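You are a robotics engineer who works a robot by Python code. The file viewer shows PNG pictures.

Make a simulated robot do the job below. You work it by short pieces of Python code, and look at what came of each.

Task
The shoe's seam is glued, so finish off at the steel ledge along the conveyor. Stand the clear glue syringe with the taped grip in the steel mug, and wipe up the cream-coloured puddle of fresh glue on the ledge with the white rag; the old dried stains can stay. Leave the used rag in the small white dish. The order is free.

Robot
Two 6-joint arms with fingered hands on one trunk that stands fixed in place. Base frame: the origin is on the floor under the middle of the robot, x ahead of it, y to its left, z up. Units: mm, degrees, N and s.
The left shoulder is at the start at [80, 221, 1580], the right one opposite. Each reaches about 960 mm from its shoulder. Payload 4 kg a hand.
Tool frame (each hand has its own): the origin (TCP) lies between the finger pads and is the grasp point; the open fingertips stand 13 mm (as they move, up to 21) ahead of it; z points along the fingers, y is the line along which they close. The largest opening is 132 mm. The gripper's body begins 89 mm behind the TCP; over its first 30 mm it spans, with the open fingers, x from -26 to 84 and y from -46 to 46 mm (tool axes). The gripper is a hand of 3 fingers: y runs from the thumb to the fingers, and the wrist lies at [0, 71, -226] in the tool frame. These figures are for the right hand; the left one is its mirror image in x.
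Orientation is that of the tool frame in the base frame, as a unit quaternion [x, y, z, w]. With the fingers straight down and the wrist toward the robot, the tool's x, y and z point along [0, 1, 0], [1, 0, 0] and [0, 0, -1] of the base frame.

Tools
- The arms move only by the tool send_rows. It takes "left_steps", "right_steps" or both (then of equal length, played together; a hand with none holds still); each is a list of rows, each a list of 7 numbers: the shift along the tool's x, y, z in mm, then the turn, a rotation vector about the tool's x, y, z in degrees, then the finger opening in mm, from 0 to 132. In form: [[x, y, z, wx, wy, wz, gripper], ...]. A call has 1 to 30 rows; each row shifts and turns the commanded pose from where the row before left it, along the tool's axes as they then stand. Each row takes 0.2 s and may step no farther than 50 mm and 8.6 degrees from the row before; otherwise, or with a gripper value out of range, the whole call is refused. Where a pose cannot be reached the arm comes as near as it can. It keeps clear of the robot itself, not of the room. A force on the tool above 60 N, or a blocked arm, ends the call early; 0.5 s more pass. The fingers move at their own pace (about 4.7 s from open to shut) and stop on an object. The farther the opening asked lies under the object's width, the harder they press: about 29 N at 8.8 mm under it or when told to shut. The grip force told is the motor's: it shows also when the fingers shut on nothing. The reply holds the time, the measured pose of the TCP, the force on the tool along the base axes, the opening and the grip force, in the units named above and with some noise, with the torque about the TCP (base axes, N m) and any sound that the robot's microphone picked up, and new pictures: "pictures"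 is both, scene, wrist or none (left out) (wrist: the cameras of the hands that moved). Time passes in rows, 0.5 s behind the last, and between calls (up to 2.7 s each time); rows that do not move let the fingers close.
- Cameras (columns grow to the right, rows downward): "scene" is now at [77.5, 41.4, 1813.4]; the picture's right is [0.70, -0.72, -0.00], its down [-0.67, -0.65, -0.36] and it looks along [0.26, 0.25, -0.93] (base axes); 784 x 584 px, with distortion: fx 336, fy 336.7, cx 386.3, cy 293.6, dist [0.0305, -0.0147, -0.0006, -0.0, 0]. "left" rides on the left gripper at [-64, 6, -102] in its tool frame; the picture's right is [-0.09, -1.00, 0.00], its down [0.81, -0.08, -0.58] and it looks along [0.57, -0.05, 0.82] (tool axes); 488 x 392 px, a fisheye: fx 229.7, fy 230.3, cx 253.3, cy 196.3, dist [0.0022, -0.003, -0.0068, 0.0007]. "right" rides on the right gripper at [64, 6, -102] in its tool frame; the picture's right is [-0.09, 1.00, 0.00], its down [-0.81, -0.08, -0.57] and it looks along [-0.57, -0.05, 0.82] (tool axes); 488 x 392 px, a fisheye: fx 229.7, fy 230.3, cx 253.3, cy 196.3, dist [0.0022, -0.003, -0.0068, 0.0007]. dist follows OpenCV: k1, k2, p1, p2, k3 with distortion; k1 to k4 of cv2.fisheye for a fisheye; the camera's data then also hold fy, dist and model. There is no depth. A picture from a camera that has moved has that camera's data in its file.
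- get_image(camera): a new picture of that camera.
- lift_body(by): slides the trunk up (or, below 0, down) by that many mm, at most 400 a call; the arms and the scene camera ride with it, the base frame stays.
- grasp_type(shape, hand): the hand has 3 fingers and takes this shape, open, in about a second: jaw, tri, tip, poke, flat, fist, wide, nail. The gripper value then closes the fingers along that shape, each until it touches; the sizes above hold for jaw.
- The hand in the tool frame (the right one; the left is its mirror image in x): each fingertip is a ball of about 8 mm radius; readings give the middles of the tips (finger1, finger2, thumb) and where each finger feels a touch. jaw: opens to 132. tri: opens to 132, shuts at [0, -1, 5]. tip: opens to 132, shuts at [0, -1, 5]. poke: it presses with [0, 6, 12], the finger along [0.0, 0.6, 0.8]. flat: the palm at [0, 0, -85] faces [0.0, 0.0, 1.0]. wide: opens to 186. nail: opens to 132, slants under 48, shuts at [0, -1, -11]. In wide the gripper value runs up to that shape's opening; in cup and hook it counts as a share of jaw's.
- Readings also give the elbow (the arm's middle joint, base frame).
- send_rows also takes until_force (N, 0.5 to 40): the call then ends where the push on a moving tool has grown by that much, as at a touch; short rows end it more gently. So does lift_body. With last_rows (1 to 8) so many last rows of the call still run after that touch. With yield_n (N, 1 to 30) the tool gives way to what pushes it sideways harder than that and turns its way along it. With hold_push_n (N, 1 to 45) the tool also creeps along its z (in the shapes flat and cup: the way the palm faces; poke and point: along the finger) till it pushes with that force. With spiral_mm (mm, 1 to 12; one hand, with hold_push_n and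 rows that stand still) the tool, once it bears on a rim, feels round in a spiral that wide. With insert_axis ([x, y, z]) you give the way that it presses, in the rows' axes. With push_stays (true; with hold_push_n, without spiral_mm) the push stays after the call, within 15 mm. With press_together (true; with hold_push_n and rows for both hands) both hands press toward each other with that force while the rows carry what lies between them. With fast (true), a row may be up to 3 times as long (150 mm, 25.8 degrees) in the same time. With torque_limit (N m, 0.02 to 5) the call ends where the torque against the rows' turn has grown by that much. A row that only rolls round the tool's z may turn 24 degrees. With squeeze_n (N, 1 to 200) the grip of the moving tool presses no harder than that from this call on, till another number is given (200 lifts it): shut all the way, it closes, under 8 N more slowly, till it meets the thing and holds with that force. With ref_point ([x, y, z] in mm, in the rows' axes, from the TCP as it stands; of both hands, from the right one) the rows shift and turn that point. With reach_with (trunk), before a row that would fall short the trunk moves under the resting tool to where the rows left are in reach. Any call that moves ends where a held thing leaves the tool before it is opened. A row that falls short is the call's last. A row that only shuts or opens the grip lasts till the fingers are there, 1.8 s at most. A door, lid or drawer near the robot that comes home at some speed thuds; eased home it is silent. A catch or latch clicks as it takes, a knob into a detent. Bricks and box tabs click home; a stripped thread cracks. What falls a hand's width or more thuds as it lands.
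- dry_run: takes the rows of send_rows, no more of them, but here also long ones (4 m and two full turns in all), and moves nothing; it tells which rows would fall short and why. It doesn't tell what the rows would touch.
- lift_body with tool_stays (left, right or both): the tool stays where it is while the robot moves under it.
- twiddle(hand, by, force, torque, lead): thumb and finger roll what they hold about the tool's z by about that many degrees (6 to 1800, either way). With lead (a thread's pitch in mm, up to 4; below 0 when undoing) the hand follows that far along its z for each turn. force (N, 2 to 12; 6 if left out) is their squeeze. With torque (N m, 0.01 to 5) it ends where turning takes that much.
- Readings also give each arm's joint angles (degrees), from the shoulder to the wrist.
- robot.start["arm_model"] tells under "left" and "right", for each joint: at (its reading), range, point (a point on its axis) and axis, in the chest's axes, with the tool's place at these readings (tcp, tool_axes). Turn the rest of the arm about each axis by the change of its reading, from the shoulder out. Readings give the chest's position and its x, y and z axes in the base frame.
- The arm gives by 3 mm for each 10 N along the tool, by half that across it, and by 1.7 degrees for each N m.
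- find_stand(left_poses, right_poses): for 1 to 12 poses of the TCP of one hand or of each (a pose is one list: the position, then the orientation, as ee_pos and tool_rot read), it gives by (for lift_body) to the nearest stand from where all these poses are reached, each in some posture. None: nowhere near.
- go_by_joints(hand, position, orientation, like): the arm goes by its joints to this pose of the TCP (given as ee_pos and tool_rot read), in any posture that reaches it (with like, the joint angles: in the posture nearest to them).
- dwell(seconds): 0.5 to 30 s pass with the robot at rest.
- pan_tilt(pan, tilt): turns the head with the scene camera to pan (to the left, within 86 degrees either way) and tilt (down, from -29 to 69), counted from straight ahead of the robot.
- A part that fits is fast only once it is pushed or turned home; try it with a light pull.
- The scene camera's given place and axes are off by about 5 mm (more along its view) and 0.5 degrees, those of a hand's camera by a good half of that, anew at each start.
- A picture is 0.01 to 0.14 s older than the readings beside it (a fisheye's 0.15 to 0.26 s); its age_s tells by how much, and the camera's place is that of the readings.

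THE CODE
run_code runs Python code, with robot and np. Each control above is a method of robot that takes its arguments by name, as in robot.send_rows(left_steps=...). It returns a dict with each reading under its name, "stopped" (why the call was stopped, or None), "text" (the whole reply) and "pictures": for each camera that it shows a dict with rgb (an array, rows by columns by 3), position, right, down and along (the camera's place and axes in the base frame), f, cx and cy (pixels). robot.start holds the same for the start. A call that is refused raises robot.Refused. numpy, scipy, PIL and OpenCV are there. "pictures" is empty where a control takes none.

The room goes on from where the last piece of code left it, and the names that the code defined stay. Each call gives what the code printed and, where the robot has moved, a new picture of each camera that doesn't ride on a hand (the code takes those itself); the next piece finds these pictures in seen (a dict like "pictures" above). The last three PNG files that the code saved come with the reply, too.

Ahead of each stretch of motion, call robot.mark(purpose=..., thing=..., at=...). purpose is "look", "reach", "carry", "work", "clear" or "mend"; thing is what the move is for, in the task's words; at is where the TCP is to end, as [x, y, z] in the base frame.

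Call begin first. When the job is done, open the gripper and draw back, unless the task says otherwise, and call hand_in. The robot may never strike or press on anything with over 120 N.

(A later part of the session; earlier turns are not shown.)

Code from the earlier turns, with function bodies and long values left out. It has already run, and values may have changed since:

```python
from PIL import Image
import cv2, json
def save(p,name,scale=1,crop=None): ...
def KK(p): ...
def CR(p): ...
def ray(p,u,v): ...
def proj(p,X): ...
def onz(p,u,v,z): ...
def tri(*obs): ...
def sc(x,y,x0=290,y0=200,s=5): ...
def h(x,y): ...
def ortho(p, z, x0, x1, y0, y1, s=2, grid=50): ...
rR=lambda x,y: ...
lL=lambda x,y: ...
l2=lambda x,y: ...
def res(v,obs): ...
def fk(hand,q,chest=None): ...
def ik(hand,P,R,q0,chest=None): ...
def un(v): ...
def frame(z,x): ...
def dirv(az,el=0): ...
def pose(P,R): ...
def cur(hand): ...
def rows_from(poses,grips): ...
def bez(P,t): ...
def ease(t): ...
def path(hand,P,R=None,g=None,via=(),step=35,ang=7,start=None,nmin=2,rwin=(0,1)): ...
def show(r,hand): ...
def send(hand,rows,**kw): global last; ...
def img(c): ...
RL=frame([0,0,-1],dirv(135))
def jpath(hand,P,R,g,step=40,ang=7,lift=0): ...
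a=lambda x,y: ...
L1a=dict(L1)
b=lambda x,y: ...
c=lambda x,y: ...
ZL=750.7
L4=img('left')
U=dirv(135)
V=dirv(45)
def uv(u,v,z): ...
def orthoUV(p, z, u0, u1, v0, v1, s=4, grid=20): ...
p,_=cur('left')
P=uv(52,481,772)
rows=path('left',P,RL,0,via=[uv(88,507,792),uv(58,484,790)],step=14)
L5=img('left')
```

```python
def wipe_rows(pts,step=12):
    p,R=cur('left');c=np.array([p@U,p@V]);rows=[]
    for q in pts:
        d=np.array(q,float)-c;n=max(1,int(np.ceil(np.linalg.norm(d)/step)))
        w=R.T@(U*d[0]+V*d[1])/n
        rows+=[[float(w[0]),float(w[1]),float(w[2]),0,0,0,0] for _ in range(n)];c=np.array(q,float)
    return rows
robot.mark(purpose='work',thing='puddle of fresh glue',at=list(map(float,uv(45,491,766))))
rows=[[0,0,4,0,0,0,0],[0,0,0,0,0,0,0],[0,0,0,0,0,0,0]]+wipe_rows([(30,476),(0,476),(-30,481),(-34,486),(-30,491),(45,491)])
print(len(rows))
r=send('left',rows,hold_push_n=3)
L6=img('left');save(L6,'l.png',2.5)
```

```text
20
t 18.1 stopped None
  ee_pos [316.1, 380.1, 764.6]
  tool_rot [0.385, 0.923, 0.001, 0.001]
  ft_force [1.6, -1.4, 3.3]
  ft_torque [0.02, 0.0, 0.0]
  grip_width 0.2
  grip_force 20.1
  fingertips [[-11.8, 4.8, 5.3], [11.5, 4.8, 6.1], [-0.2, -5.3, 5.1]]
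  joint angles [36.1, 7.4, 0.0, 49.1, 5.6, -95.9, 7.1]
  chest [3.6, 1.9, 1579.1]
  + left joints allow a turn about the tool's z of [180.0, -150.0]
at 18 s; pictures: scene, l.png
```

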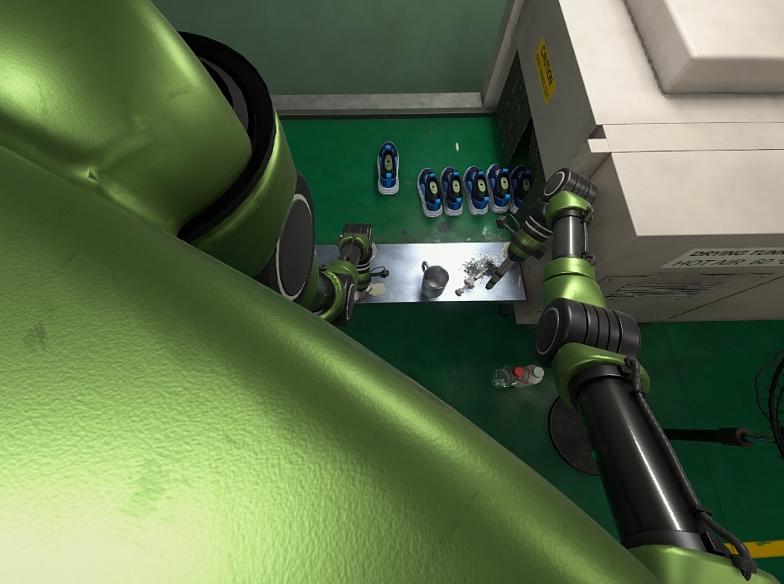

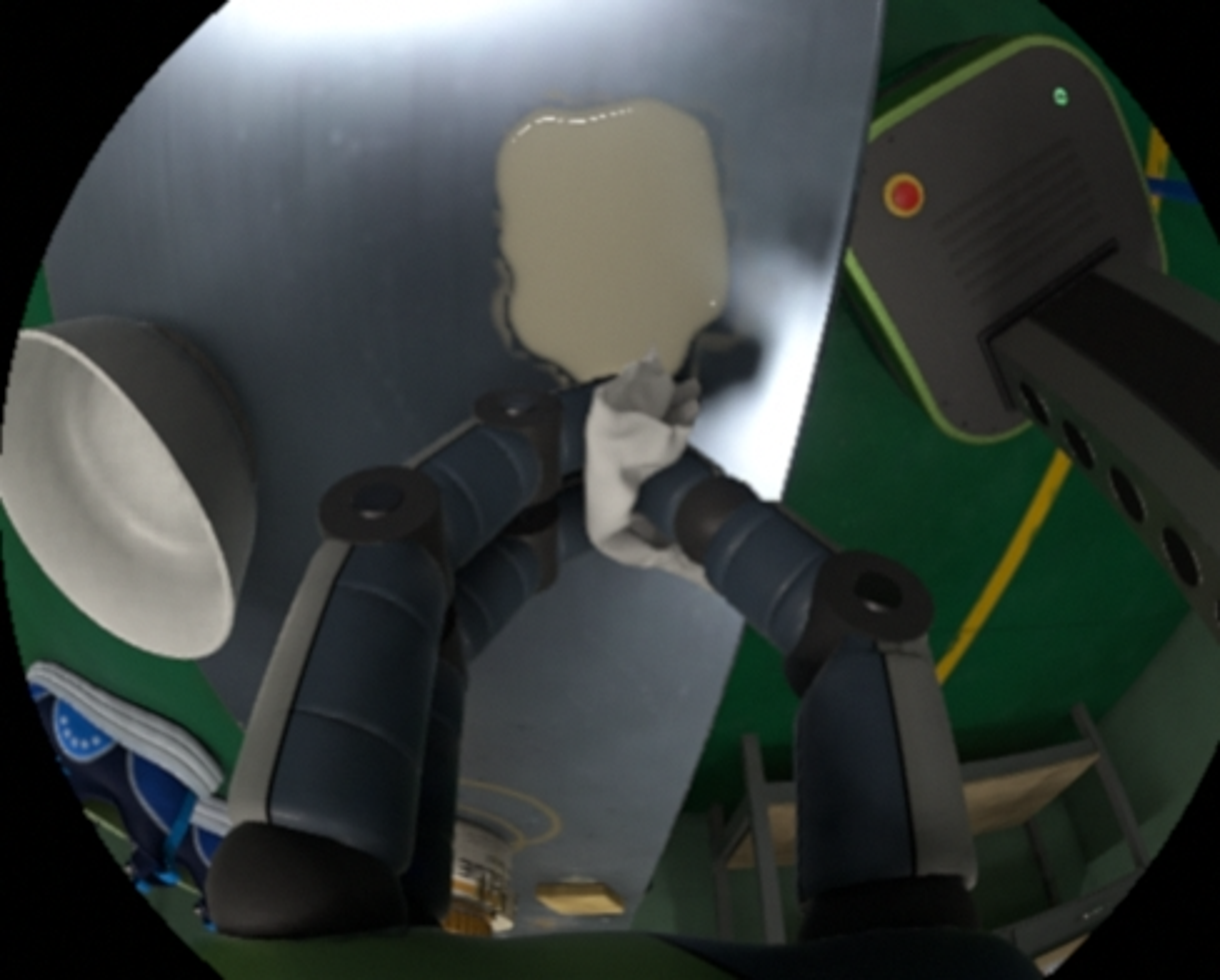

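```python
Image.fromarray(np.hstack([orthoUV(p,ZL,-60,80,440,550,5) for p in (L5,L6)])).save('a.png')
save(L6,'l.png',7,(190,100,330,270))
save(seen['scene'],'s.png',10,(330,250,420,320))
print(r['text'])
```

```text
clock: 18.1
left_ee_pos: [316.1, 380.1, 764.6]
left_tool_rot: [0.385, 0.923, 0.001, 0.001]
left_ft_force: [1.6, -1.4, 3.3]
left_ft_torque: [0.02, 0.0, 0.0]
left_grip_width: 0.2
left_grip_force: 20.1
left_shape: jaw
left_fingertips: [[-11.8, 4.8, 5.3], [11.5, 4.8, 6.1], [-0.2, -5.3, 5.1]]
left_joint angles: [36.1, 7.4, 0.0, 49.1, 5.6, -95.9, 7.1]
left_elbow: [149.2, 270.2, 1214.1]
right_ee_pos: [562.4, 75.0, 1021.7]
right_tool_rot: [0.706, 0.708, -0.001, -0.001]
right_ft_force: [0.0, -0.1, 0.4]
right_ft_torque: [0.04, 0.01, 0.03]
right_grip_width: 131.9
right_grip_force: 0.1
right_shape: jaw
right_fingertips: [[12.4, 73.1, 5.8], [-12.1, 74.6, 5.6], [0.2, -74.9, 3.8]]
right_joint angles: [-28.2, 45.5, 0.0, 34.9, 19.6, -115.5, 31.0]
right_elbow: [339.4, -80.4, 1341.2]
left joints allow a turn about the tool's z of: [180.0, -150.0]
trunk travel left (down, up): [-832.0, 8.0]
chest position: [3.6, 1.9, 1579.1]
chest axes: [[1.0, 0.0, -0.0024], [0.0, 1.0, -0.0011], [0.0024, 0.0011, 1.0]]
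head pan, tilt: [44.1, 68.8]
at 18 s; pictures: a.png, l.png, s.png
```

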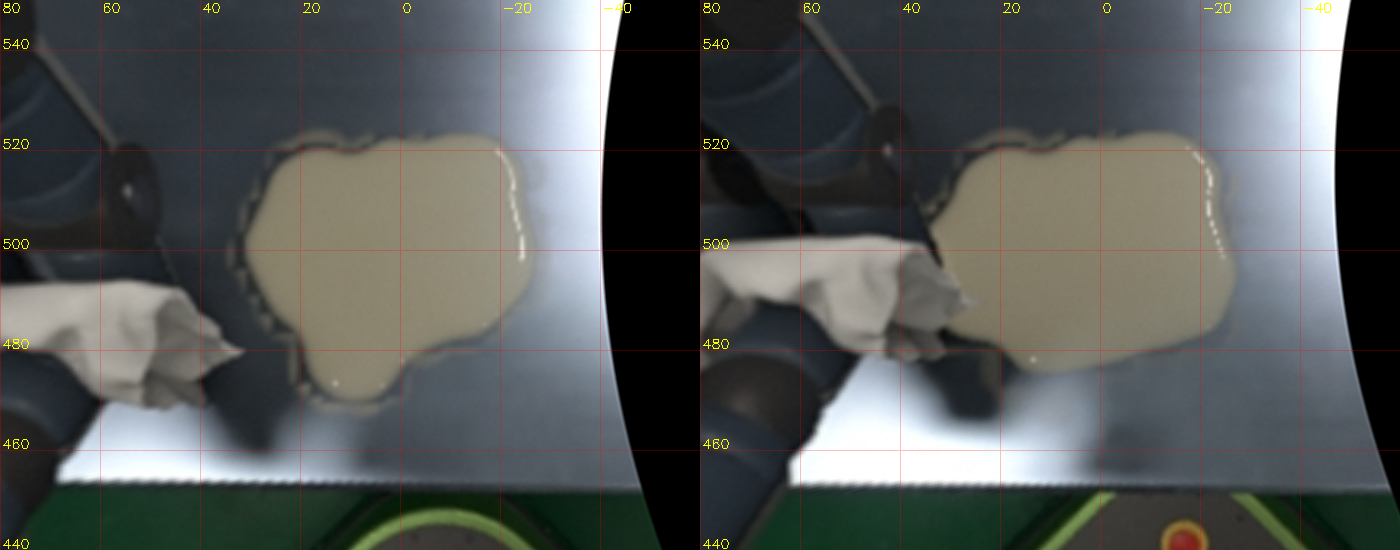

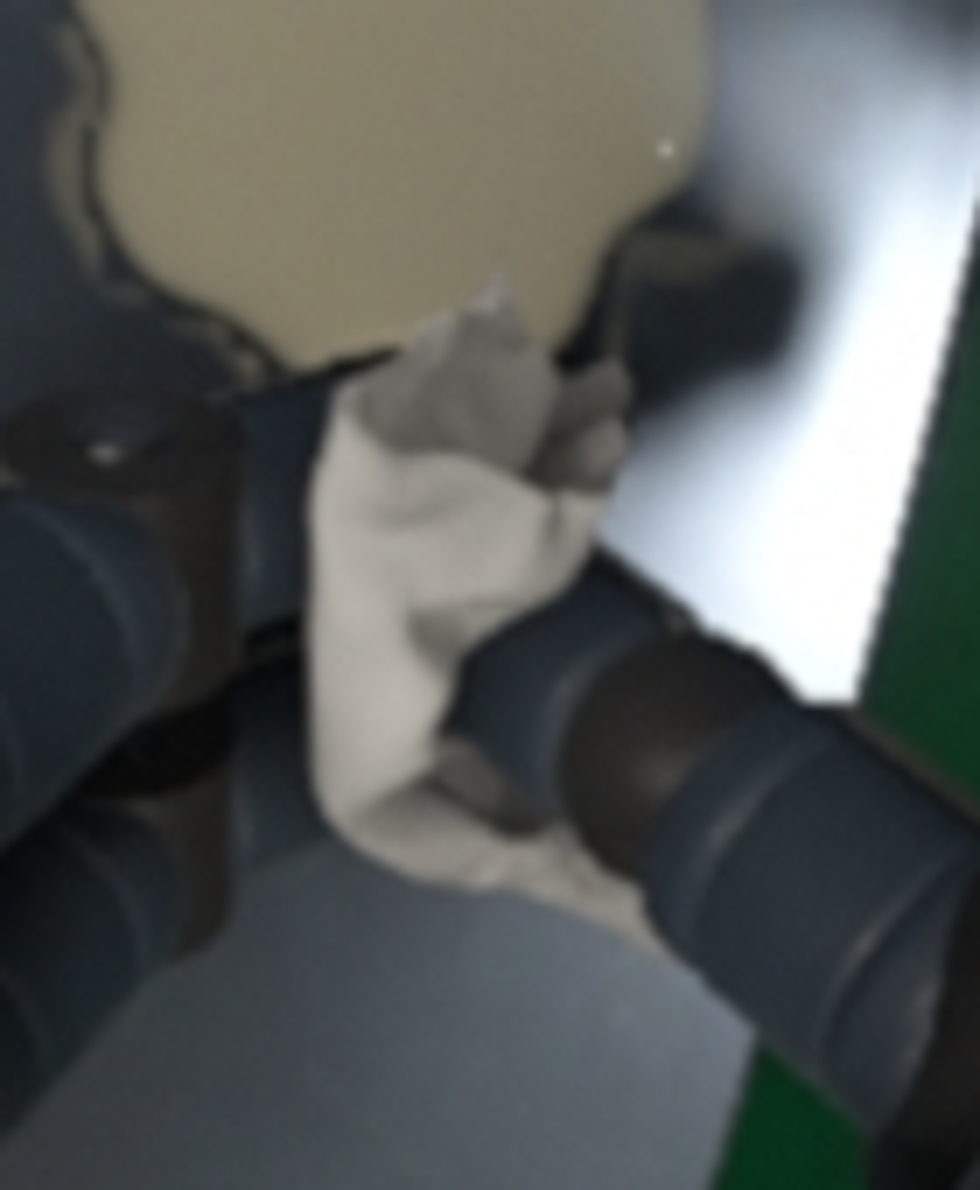

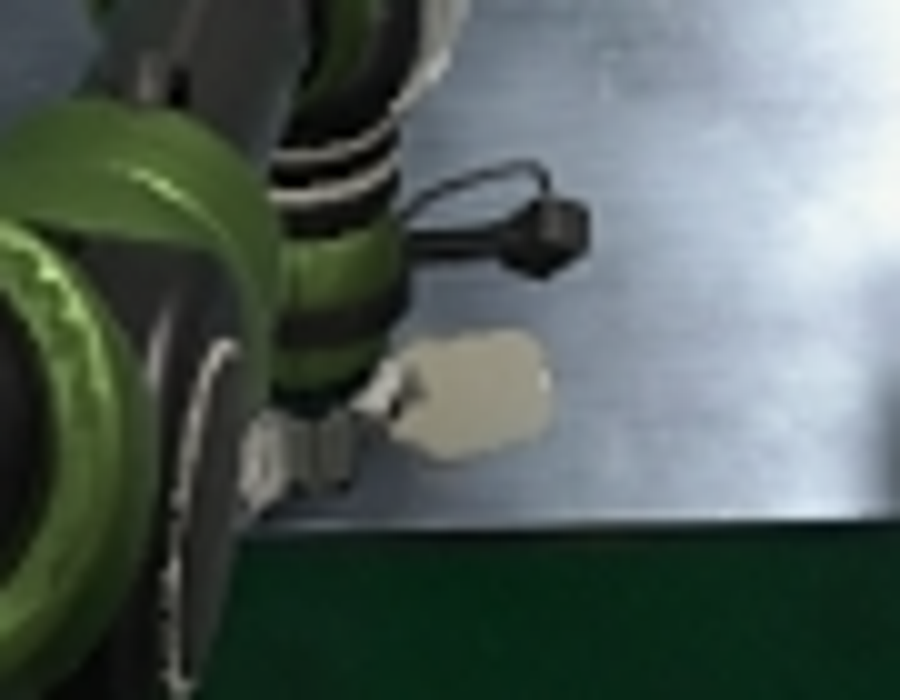

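```python
robot.mark(purpose='work',thing='puddle of fresh glue',at=list(map(float,uv(42,502,765))))
rows=wipe_rows([(36,507),(25,515),(-22,515),(-27,509),(-22,502),(42,502)],6)
print(len(rows))
r=send('left',rows,hold_push_n=3)
L7=img('left');save(L7,'l.png',2.5)
Image.fromarray(np.hstack([orthoUV(p,ZL,-60,80,440,550,5) for p in (L6,L7)])).save('a.png')
```

```text
29
t 24.6 stopped None
  ee_pos [325.9, 382.4, 766.7]
  tool_rot [0.385, 0.923, 0.002, 0.001]
  ft_force [0.8, 0.4, 2.7]
  ft_torque [0.01, 0.0, 0.03]
  grip_width 0.2
  grip_force 20.6
  fingertips [[-11.8, 4.8, 5.3], [11.5, 4.8, 6.1], [-0.2, -5.3, 5.1]]
  joint angles [35.6, 9.4, 0.0, 46.4, 5.9, -95.1, 7.4]
  chest [3.7, 1.9, 1579.1]
  + left joints allow a turn about the tool's z of [180.0, -150.0]
at 25 s; pictures: scene, l.png, a.png
```

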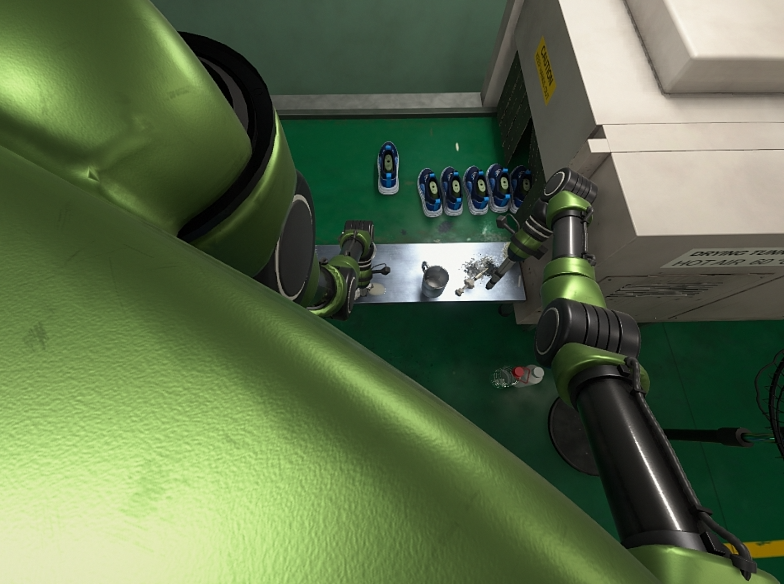

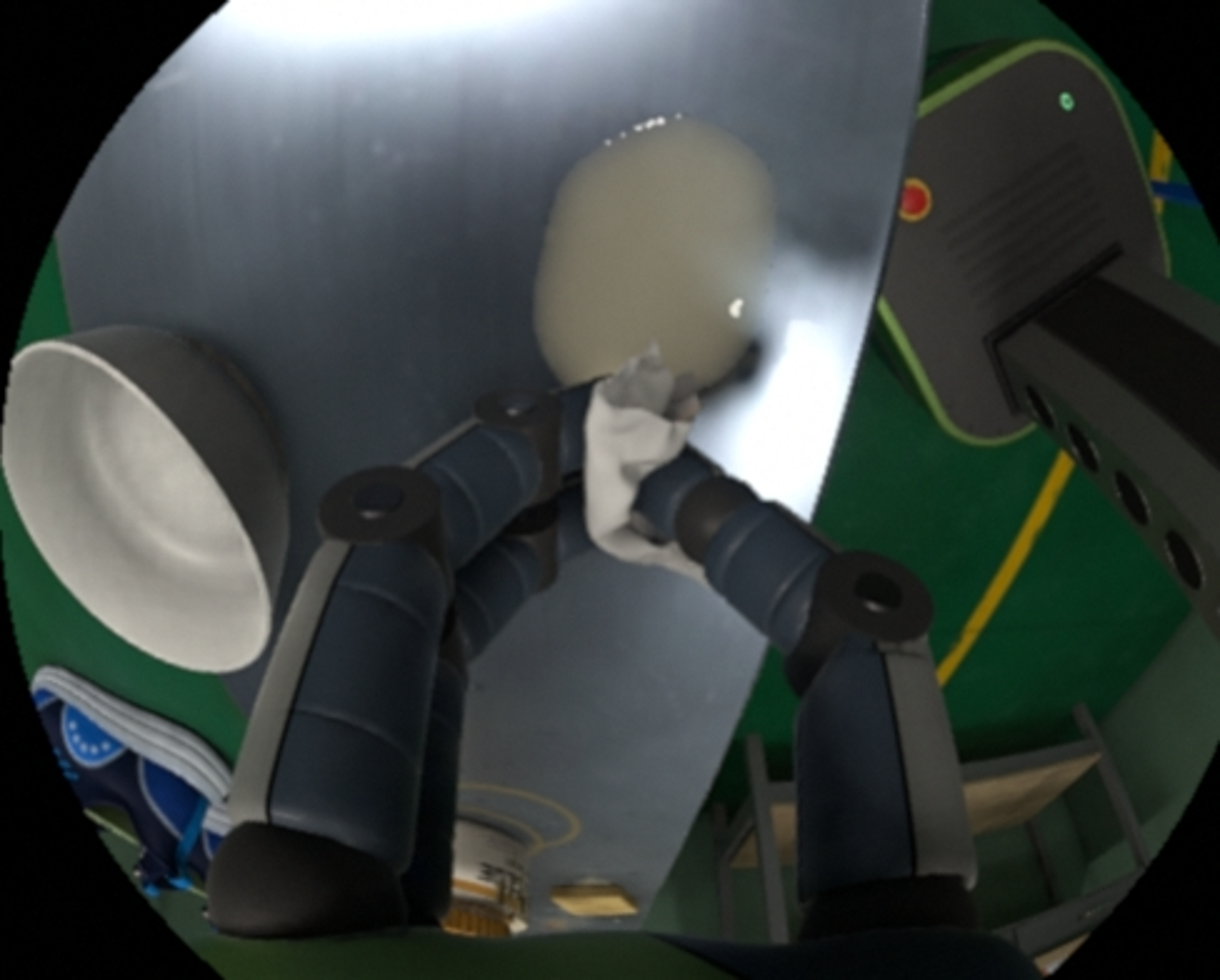

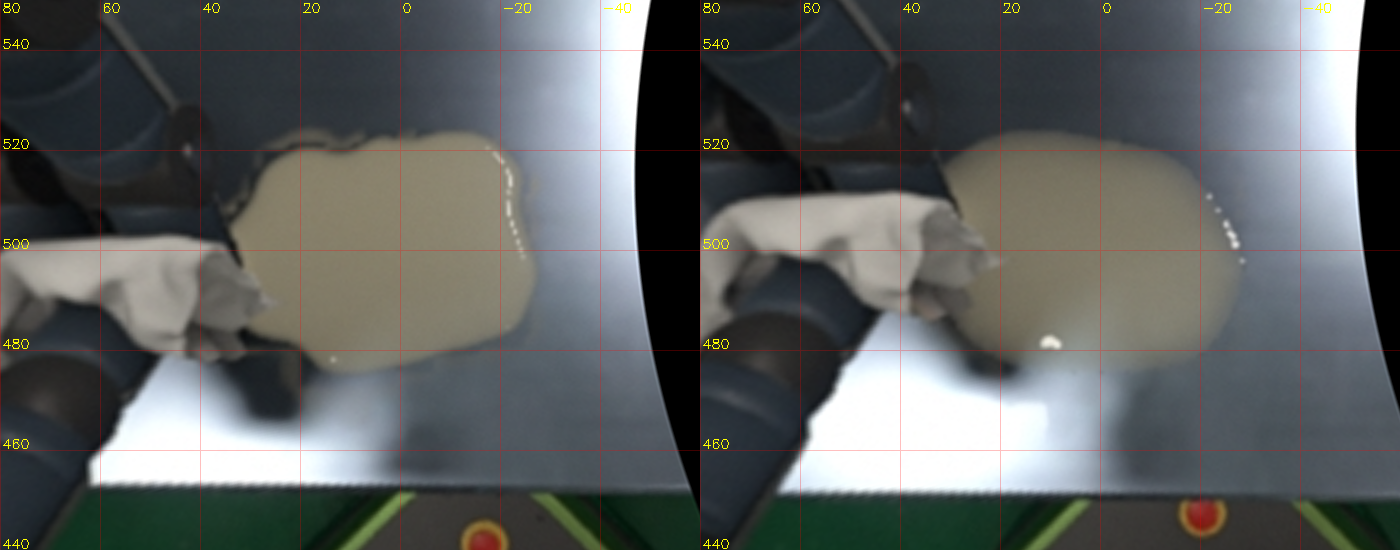

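```python
robot.mark(purpose='work',thing='puddle of fresh glue',at=list(map(float,uv(45,502,765))))
rows=wipe_rows([(35,491),(22,484),(-20,484),(-26,492),(-20,499),(28,499),(34,507),(28,514),(-6,514)],7.5)
print(len(rows))
r=send('left',rows,hold_push_n=4.5)
rows=wipe_rows([(-20,513),(-26,503),(-18,491),(26,491),(32,499),(26,507),(-16,507),(-21,502),(-16,498),(46,499)],8.5)
print(len(rows))
r=send('left',rows[:30],hold_push_n=4.5)
L8=img('left');save(L8,'l.png',2.5)
Image.fromarray(np.hstack([orthoUV(p,ZL,-60,80,440,550,5) for p in (L7,L8)])).save('a.png')
```

```text
30
t 31.1 stopped None
  ee_pos [367.8, 361.1, 764.6]
  tool_rot [0.385, 0.923, 0.001, 0.0]
  ft_force [-0.2, 0.7, 4.0]
  ft_torque [0.02, 0.06, 0.02]
  grip_width 0.2
  grip_force 19.8
  fingertips [[-11.8, 4.8, 5.3], [11.5, 4.8, 6.1], [-0.2, -5.3, 5.1]]
  joint angles [29.3, 14.6, 0.0, 38.9, 9.7, -92.2, 12.4]
  chest [3.7, 2.0, 1579.1]
  + left_touch [None, None, [-1.1, -4.3, 10.8]]
  + left joints allow a turn about the tool's z of [180.0, -150.0]
31
t 37.6 stopped None
  ee_pos [326.6, 378.5, 764.5]
  tool_rot [0.385, 0.923, 0.001, 0.002]
  ft_force [2.4, -0.4, 6.3]
  ft_torque [-0.01, 0.02, -0.01]
  grip_width 0.2
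  grip_force 19.4
  fingertips [[-11.8, 4.8, 5.3], [11.5, 4.8, 6.1], [-0.2, -5.3, 5.1]]
  joint angles [35.1, 9.0, 0.0, 46.9, 6.3, -95.2, 7.8]
  chest [3.3, 1.0, 1579.1]
  + left_touch [None, None, [1.3, -3.8, 12.4]]
  + left joints allow a turn about the tool's z of [180.0, -150.0]
at 38 s; pictures: scene, l.png, a.png
```

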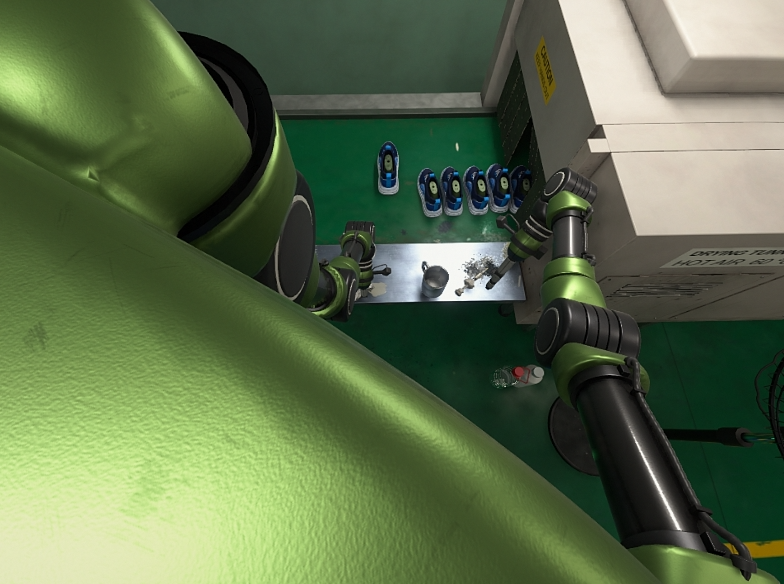

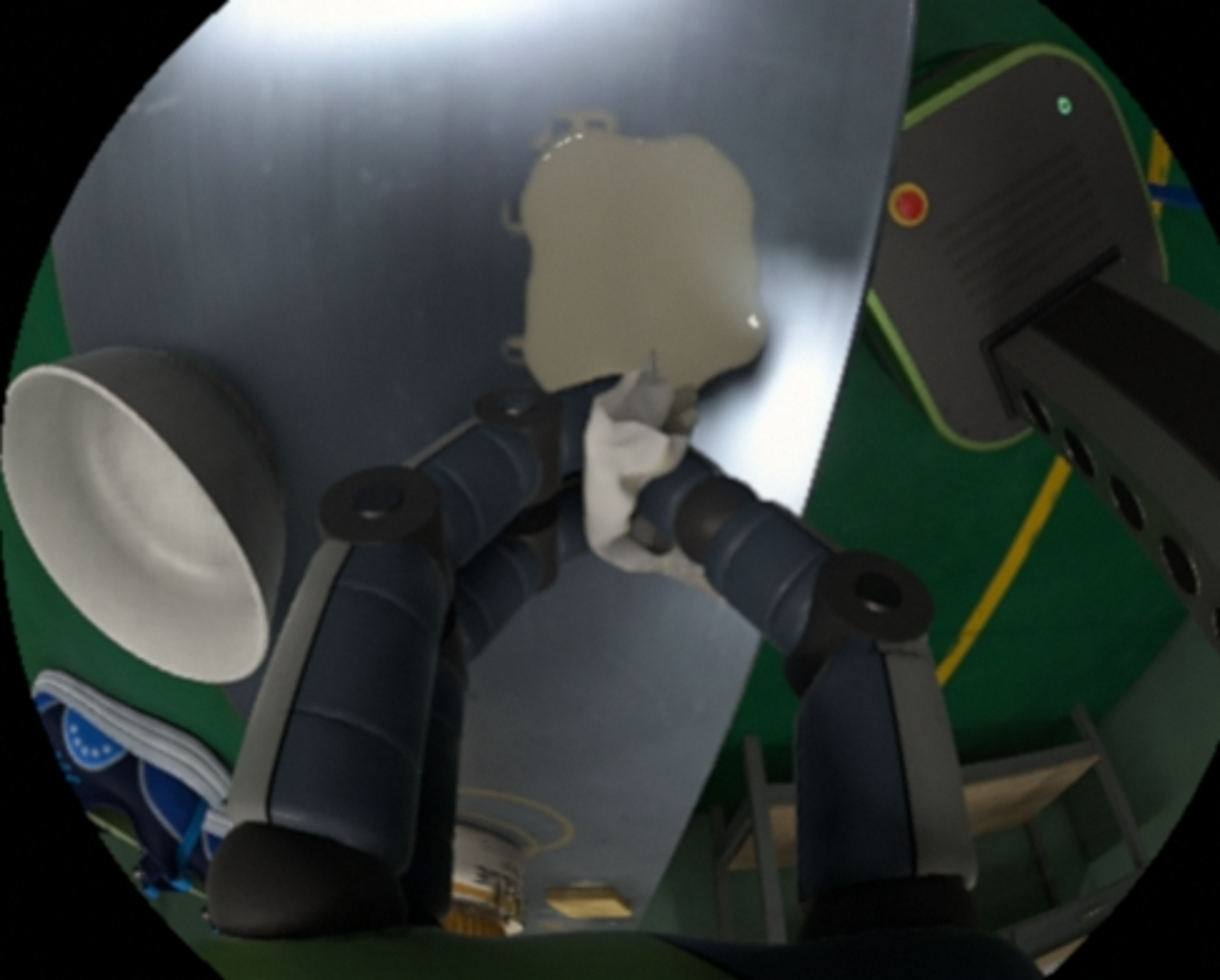

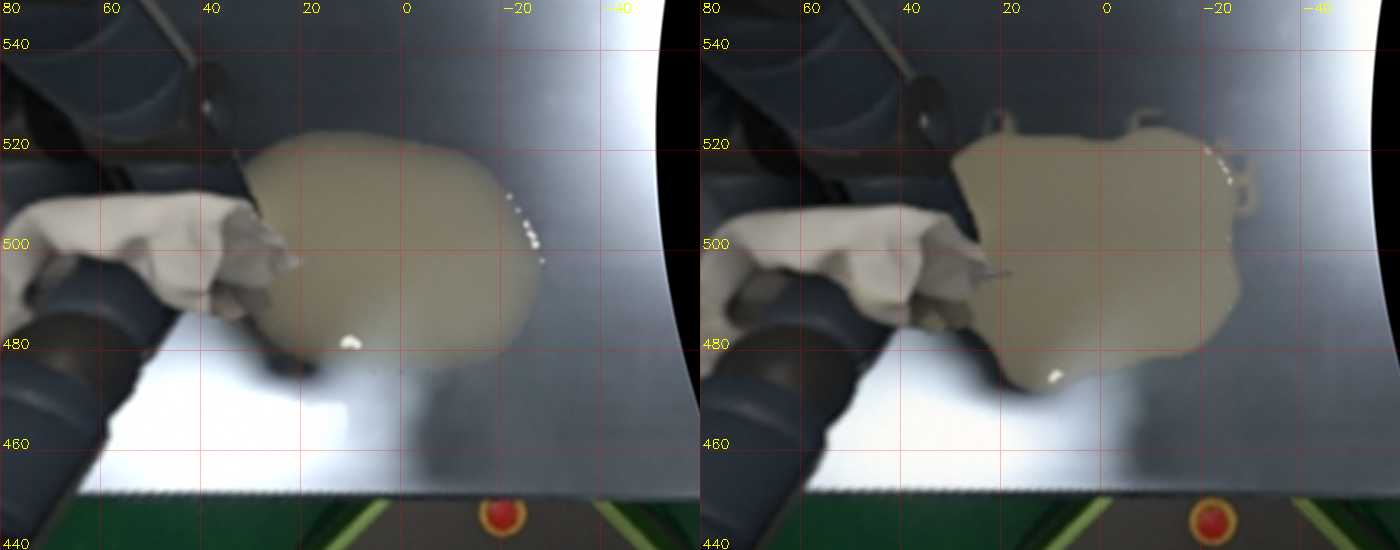

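```python
def col(p,u,v,z=ZL,w=2):
    m=proj(p,uv(u,v,z))[0].round().astype(int);return p['rgb'][m[1]-w:m[1]+w+1,m[0]-w:m[0]+w+1].reshape(-1,3).mean(0)
for n,p in (('5',L5),('6',L6),('7',L7),('8',L8)):
    print(n,col(p,5,505),col(p,-12,495),col(p,15,515),'ledge',col(p,5,540),'rag',p['rgb'][185:195,239:243].reshape(-1,3).mean(0))
def avg(c,n=5):
    Ls=[img(c) for i in range(n)];p=dict(Ls[-1]);p['rgb']=np.mean([q['rgb'] for q in Ls],0).round().astype(np.uint8);return p
L8a=avg('left')
def cr(p,box,s,g=1): 
    im=Image.fromarray(np.clip(p['rgb']*float(g),0,255).astype(np.uint8)).crop(box);return np.array(im.resize((im.width*s,im.height*s),Image.BICUBIC))
Image.fromarray(np.hstack([cr(p,(215,120,305,255),5,1.4) for p in (L5,L7,L8a)])).save('a.png')
save(avg('scene'),'s.png',10,(330,250,420,320))
```

```text
5 [140.6 134.  111.9] [146.1 140.2 120.8] [138.  130.9 108.9] ledge [59.2 66.  73.4] rag [177.6 173.5 165.2]
6 [135.5 128.6 106.9] [134.2 129.  109.8] [135.2 127.8 106. ] ledge [51.7 58.4 64.8] rag [178.5 174.2 166.3]
7 [125.1 119.6 101.4] [132.2 128.3 112. ] [116.5 110.6  93.9] ledge [49.4 55.8 62. ] rag [184.1 179.3 170.9]
8 [113.6 108.4  92. ] [121.8 117.9 102. ] [113.8 108.1  91.2] ledge [43.6 49.1 54.5] rag [172.9 168.2 159.8]
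at 38 s; pictures: a.png, s.png
```

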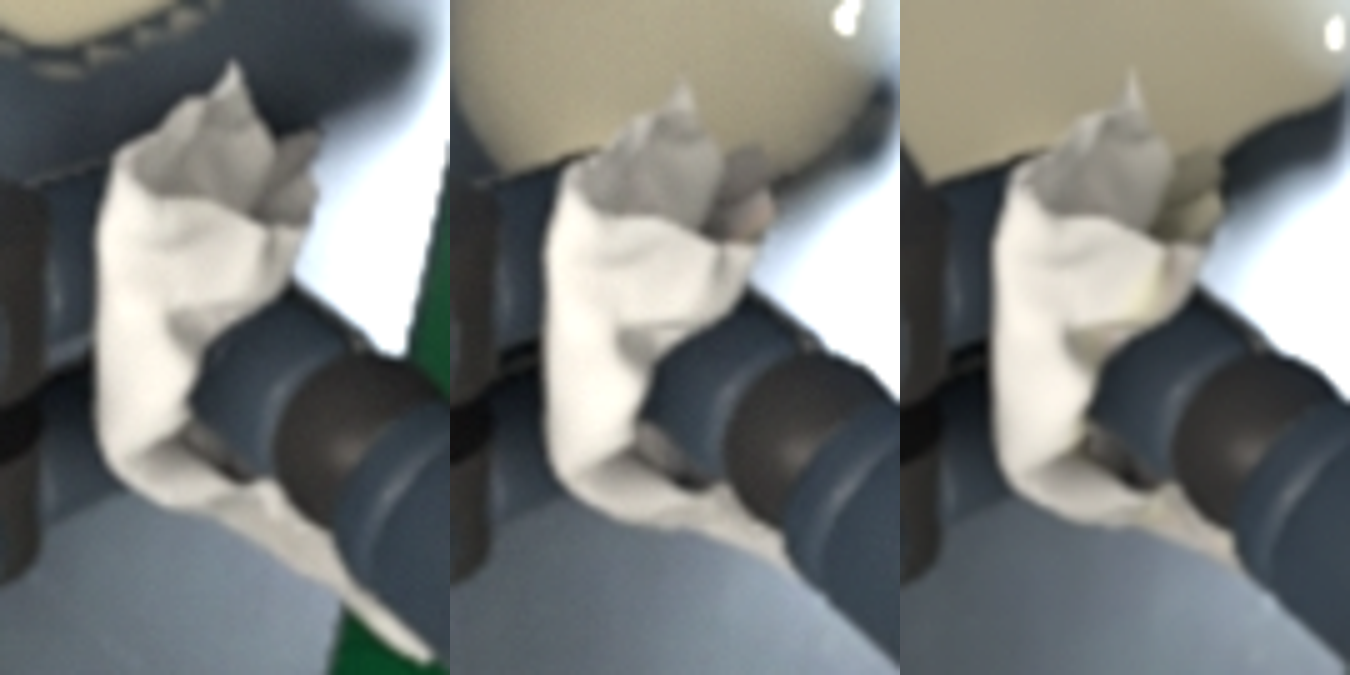

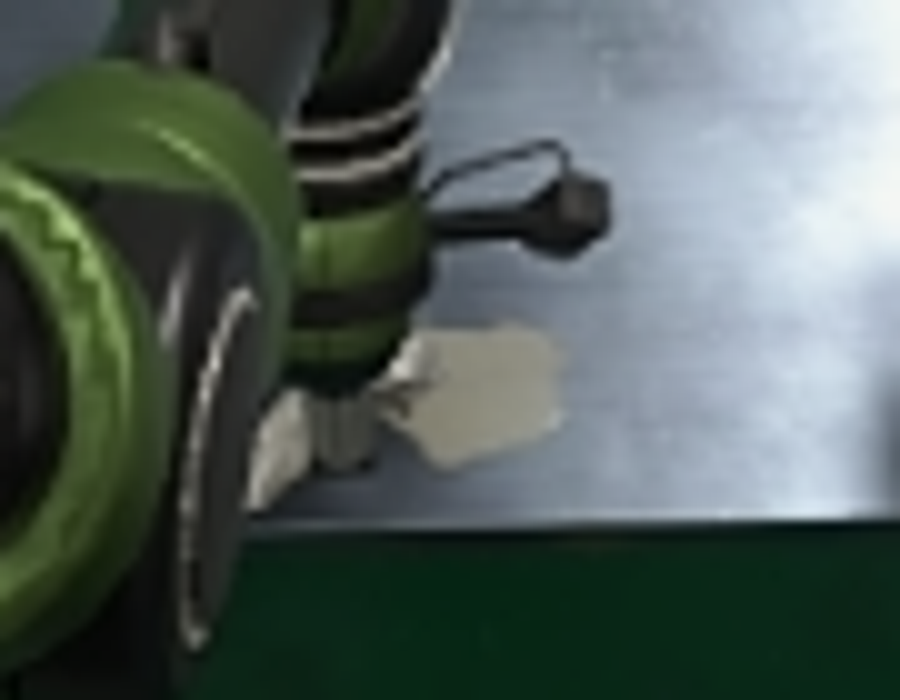

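```python
robot.mark(purpose='work',thing='puddle of fresh glue',at=list(map(float,uv(4,501,765))))
rows=wipe_rows([(4,501)],5)
rows+= [[0,0,0,0,0,0,0]]*(30-len(rows))
r=send('left',rows,hold_push_n=3)
L9=avg('left',3)
r=robot.dwell(seconds=6);last=r;show(r,'left')
L10=avg('left',3)
Image.fromarray(np.hstack([cr(p,(170,70,340,270),4,1.3) for p in (L9,L10)])).save('a.png')
```

```text
t 44.2 stopped None
  ee_pos [348.9, 358.3, 765.3]
  tool_rot [0.385, 0.923, 0.002, 0.0]
  ft_force [-0.6, 1.1, 2.4]
  ft_torque [0.04, -0.03, -0.01]
  grip_width 0.2
  grip_force 20.5
  fingertips [[-11.8, 4.8, 5.3], [11.5, 4.8, 6.1], [-0.2, -5.3, 5.1]]
  joint angles [30.3, 10.8, 0.0, 44.5, 9.1, -94.0, 11.8]
  chest [3.9, 2.8, 1579.8]
  + left_mean force [-0.45, 0.93, 3.11]
  + right_mean force [0.07, 0.05, 0.05]
  + left joints allow a turn about the tool's z of [180.0, -150.0]
t 50.2 stopped None
  ee_pos [348.9, 358.3, 765.3]
  tool_rot [0.385, 0.923, 0.002, 0.0]
  ft_force [-0.3, 0.7, 2.9]
  ft_torque [0.04, 0.04, 0.02]
  grip_width 0.2
  grip_force 19.9
  fingertips [[-11.8, 4.8, 5.3], [11.5, 4.8, 6.1], [-0.2, -5.3, 5.1]]
  joint angles [30.3, 10.8, 0.0, 44.5, 9.1, -94.0, 11.8]
  chest [3.9, 2.8, 1579.8]
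  + left_mean force [-0.49, 0.88, 3.21]
  + right_mean force [0.1, 0.0, 0.17]
at 50 s; pictures: scene, a.png
```

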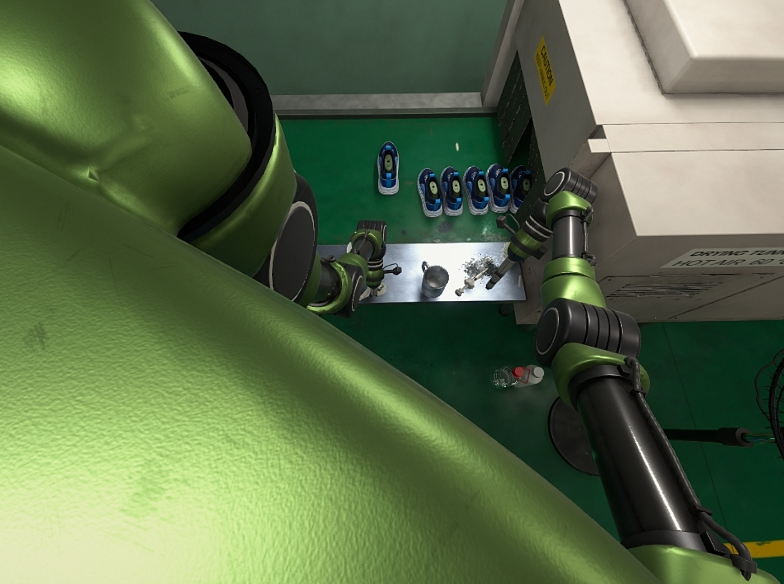

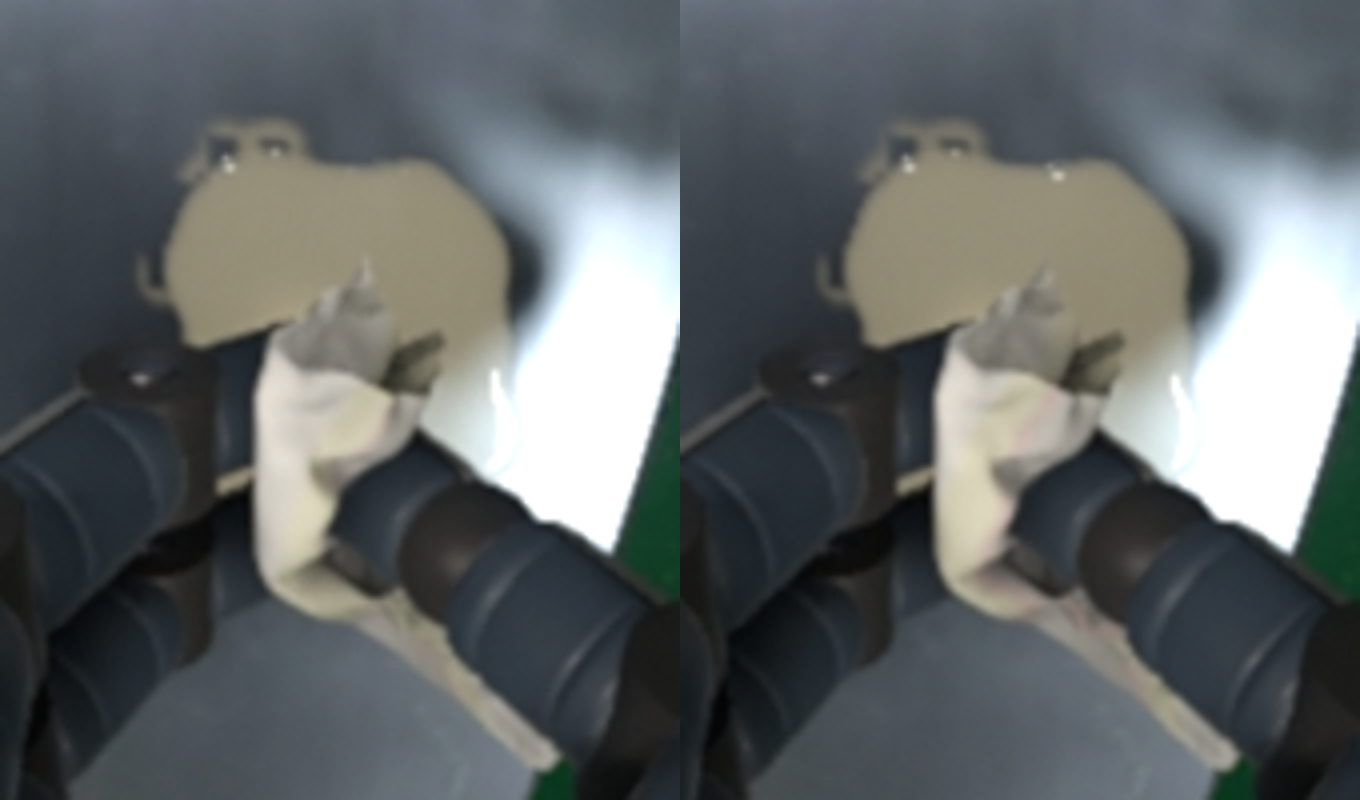

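```python
def wipe(pts,step,push=3):
    rows=wipe_rows(pts,step);n=int(np.ceil(len(rows)/30));k=int(np.ceil(len(rows)/n));print(len(rows))
    robot.mark(purpose='work',thing='puddle of fresh glue',at=list(map(float,uv(*pts[-1],765))))
    global last
    for i in range(0,len(rows),k):
        r=robot.send_rows(left_steps=rows[i:i+k],hold_push_n=push);last=r
        p,_=cur('left');print(r['clock'],r['stopped'],round(p@U,1),round(p@V,1),p[2],r['left_ft_force'],r.get('left_touch'))
        if r['stopped']:break
wipe([(-5,488),(-14,484),(-19,495),(-19,510),(-10,518),(14,517),(20,506),(18,492),(10,481),(22,482),(36,494),(54,500)],3.2)
L11=avg('left',3);save(L11,'l.png',2.5)
Image.fromarray(np.hstack([orthoUV(p,ZL,-60,80,440,550,5) for p in (L8,L11)])).save('a.png')
```

```text
61
54.8 None -15.9 513.7 765.3 [0.4, -1.7, 3.6] [None, None, [0.1, -2.7, 10.1]]
59.5 None 13.6 488.9 765.7 [-0.7, 1.7, 2.7] None
63.7 None 51.8 499.9 765.7 [1.2, -1.1, 4.4] None
at 64 s; pictures: scene, l.png, a.png
```

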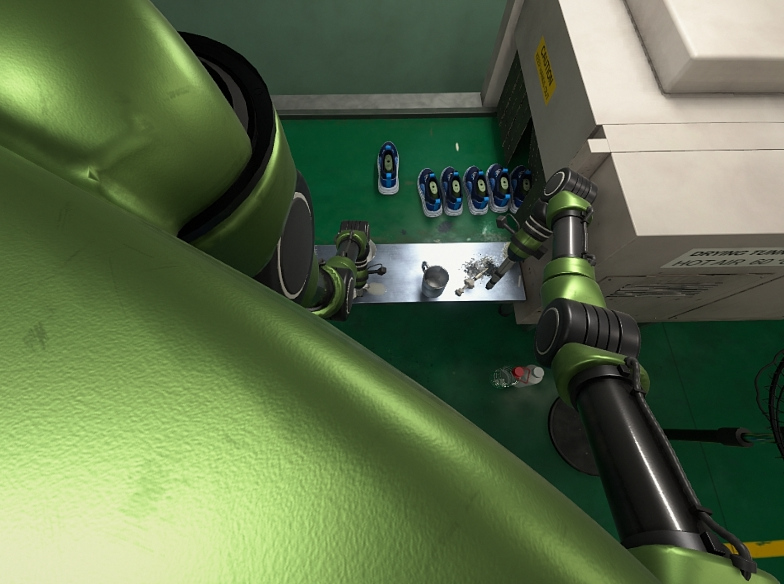

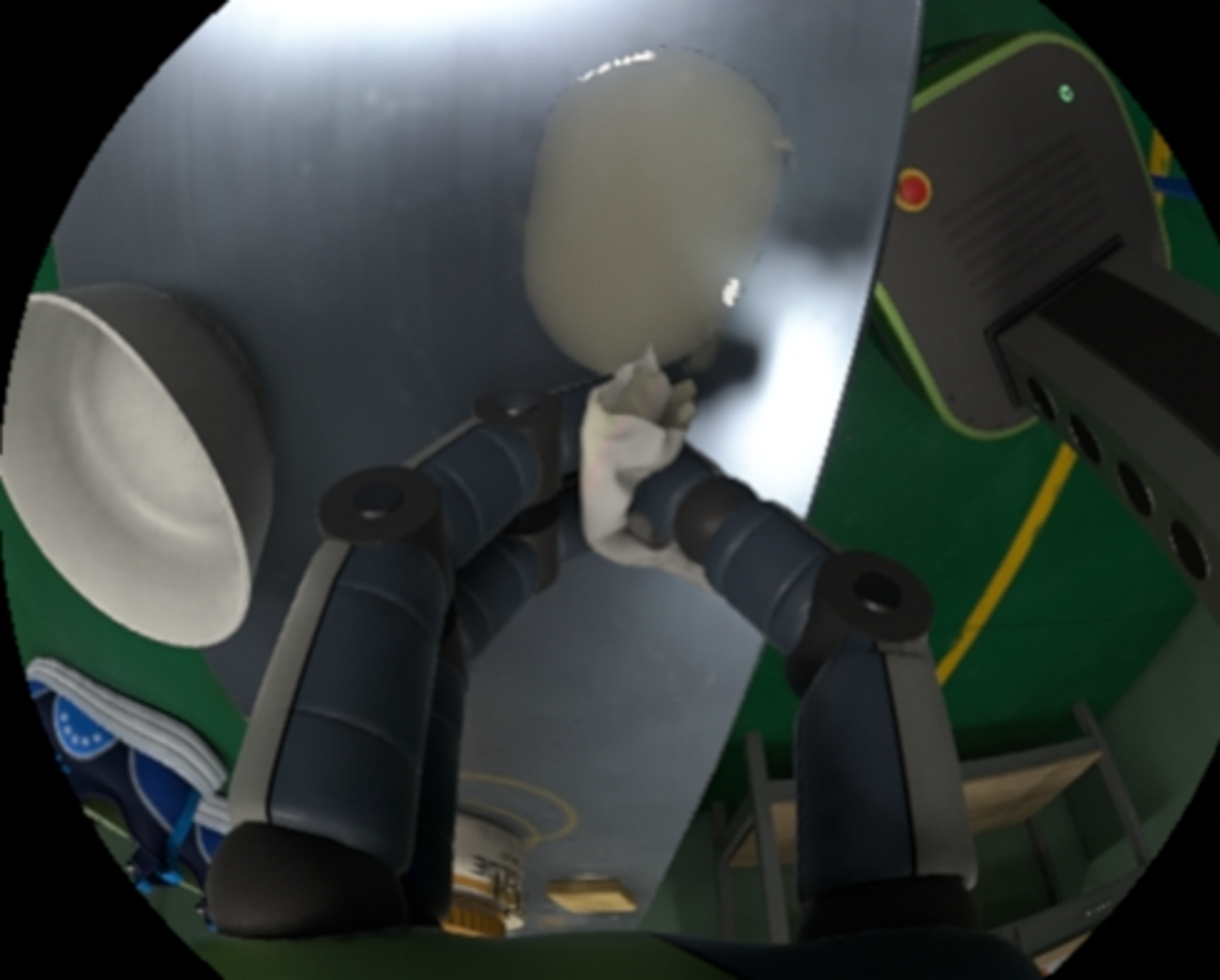

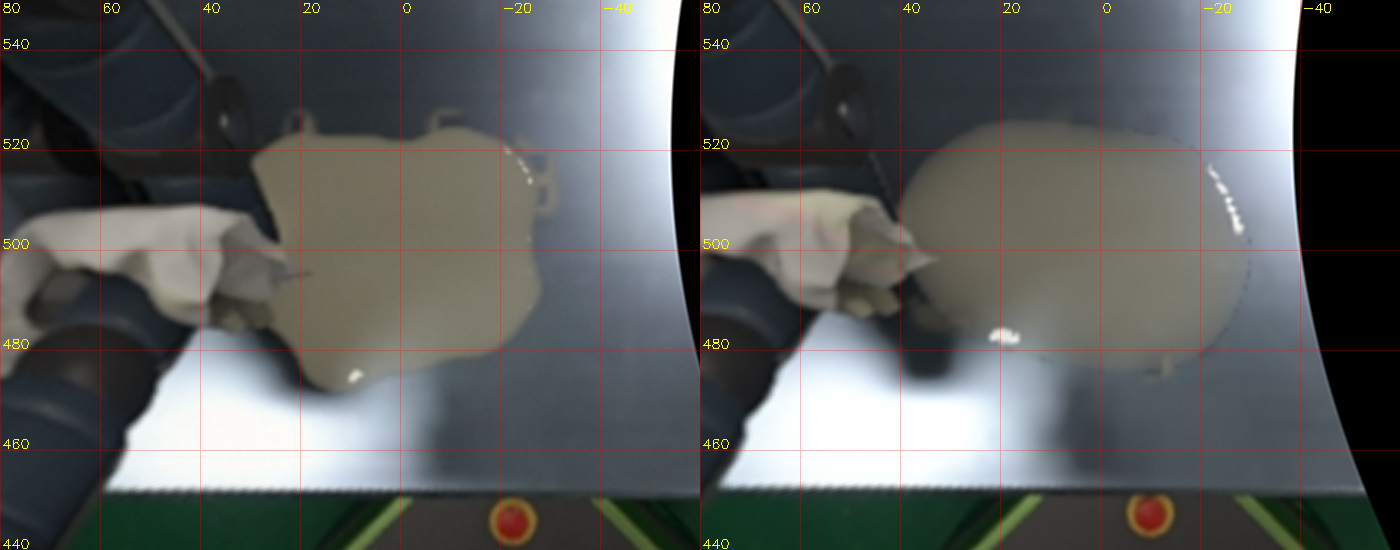

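```python
wipe([(28,512),(16,519),(-14,519),(-20,512),(-14,507),(20,507),(25,501),(20,495),(-15,495),(-20,488),(-14,482),(18,482),(34,492),(54,500)],4)
L12=avg('left',3);save(L12,'l.png',2.5)
Image.fromarray(np.hstack([orthoUV(p,ZL,-60,80,440,550,5) for p in (L11,L12)])).save('a.png')
for n,p in (('11',L11),('12',L12)):
    print(n,col(p,5,505),col(p,-12,495),col(p,15,515),'ledge',col(p,5,540),'rag',p['rgb'][185:195,239:243].reshape(-1,3).mean(0))
```

```text
71
69.0 None -13.9 508.8 765.7 [1.1, -0.3, 3.4] None
74.3 None -16.0 492.3 765.4 [-0.3, 0.8, 3.7] None
79.4 None 54.9 501.1 765.9 [-0.9, -1.9, 3.3] None
11 [112.9 109.7  95.7] [121.9 120.7 109.2] [105.8 102.   88.5] ledge [58.4 65.7 72.3] rag [172.4 162.  154.1]
12 [109.9 107.   93.4] [120.5 119.4 108.6] [102.1  98.6  85.6] ledge [58.6 65.1 72.2] rag [165.7 161.3 153.7]
at 79 s; pictures: scene, l.png, a.png
```

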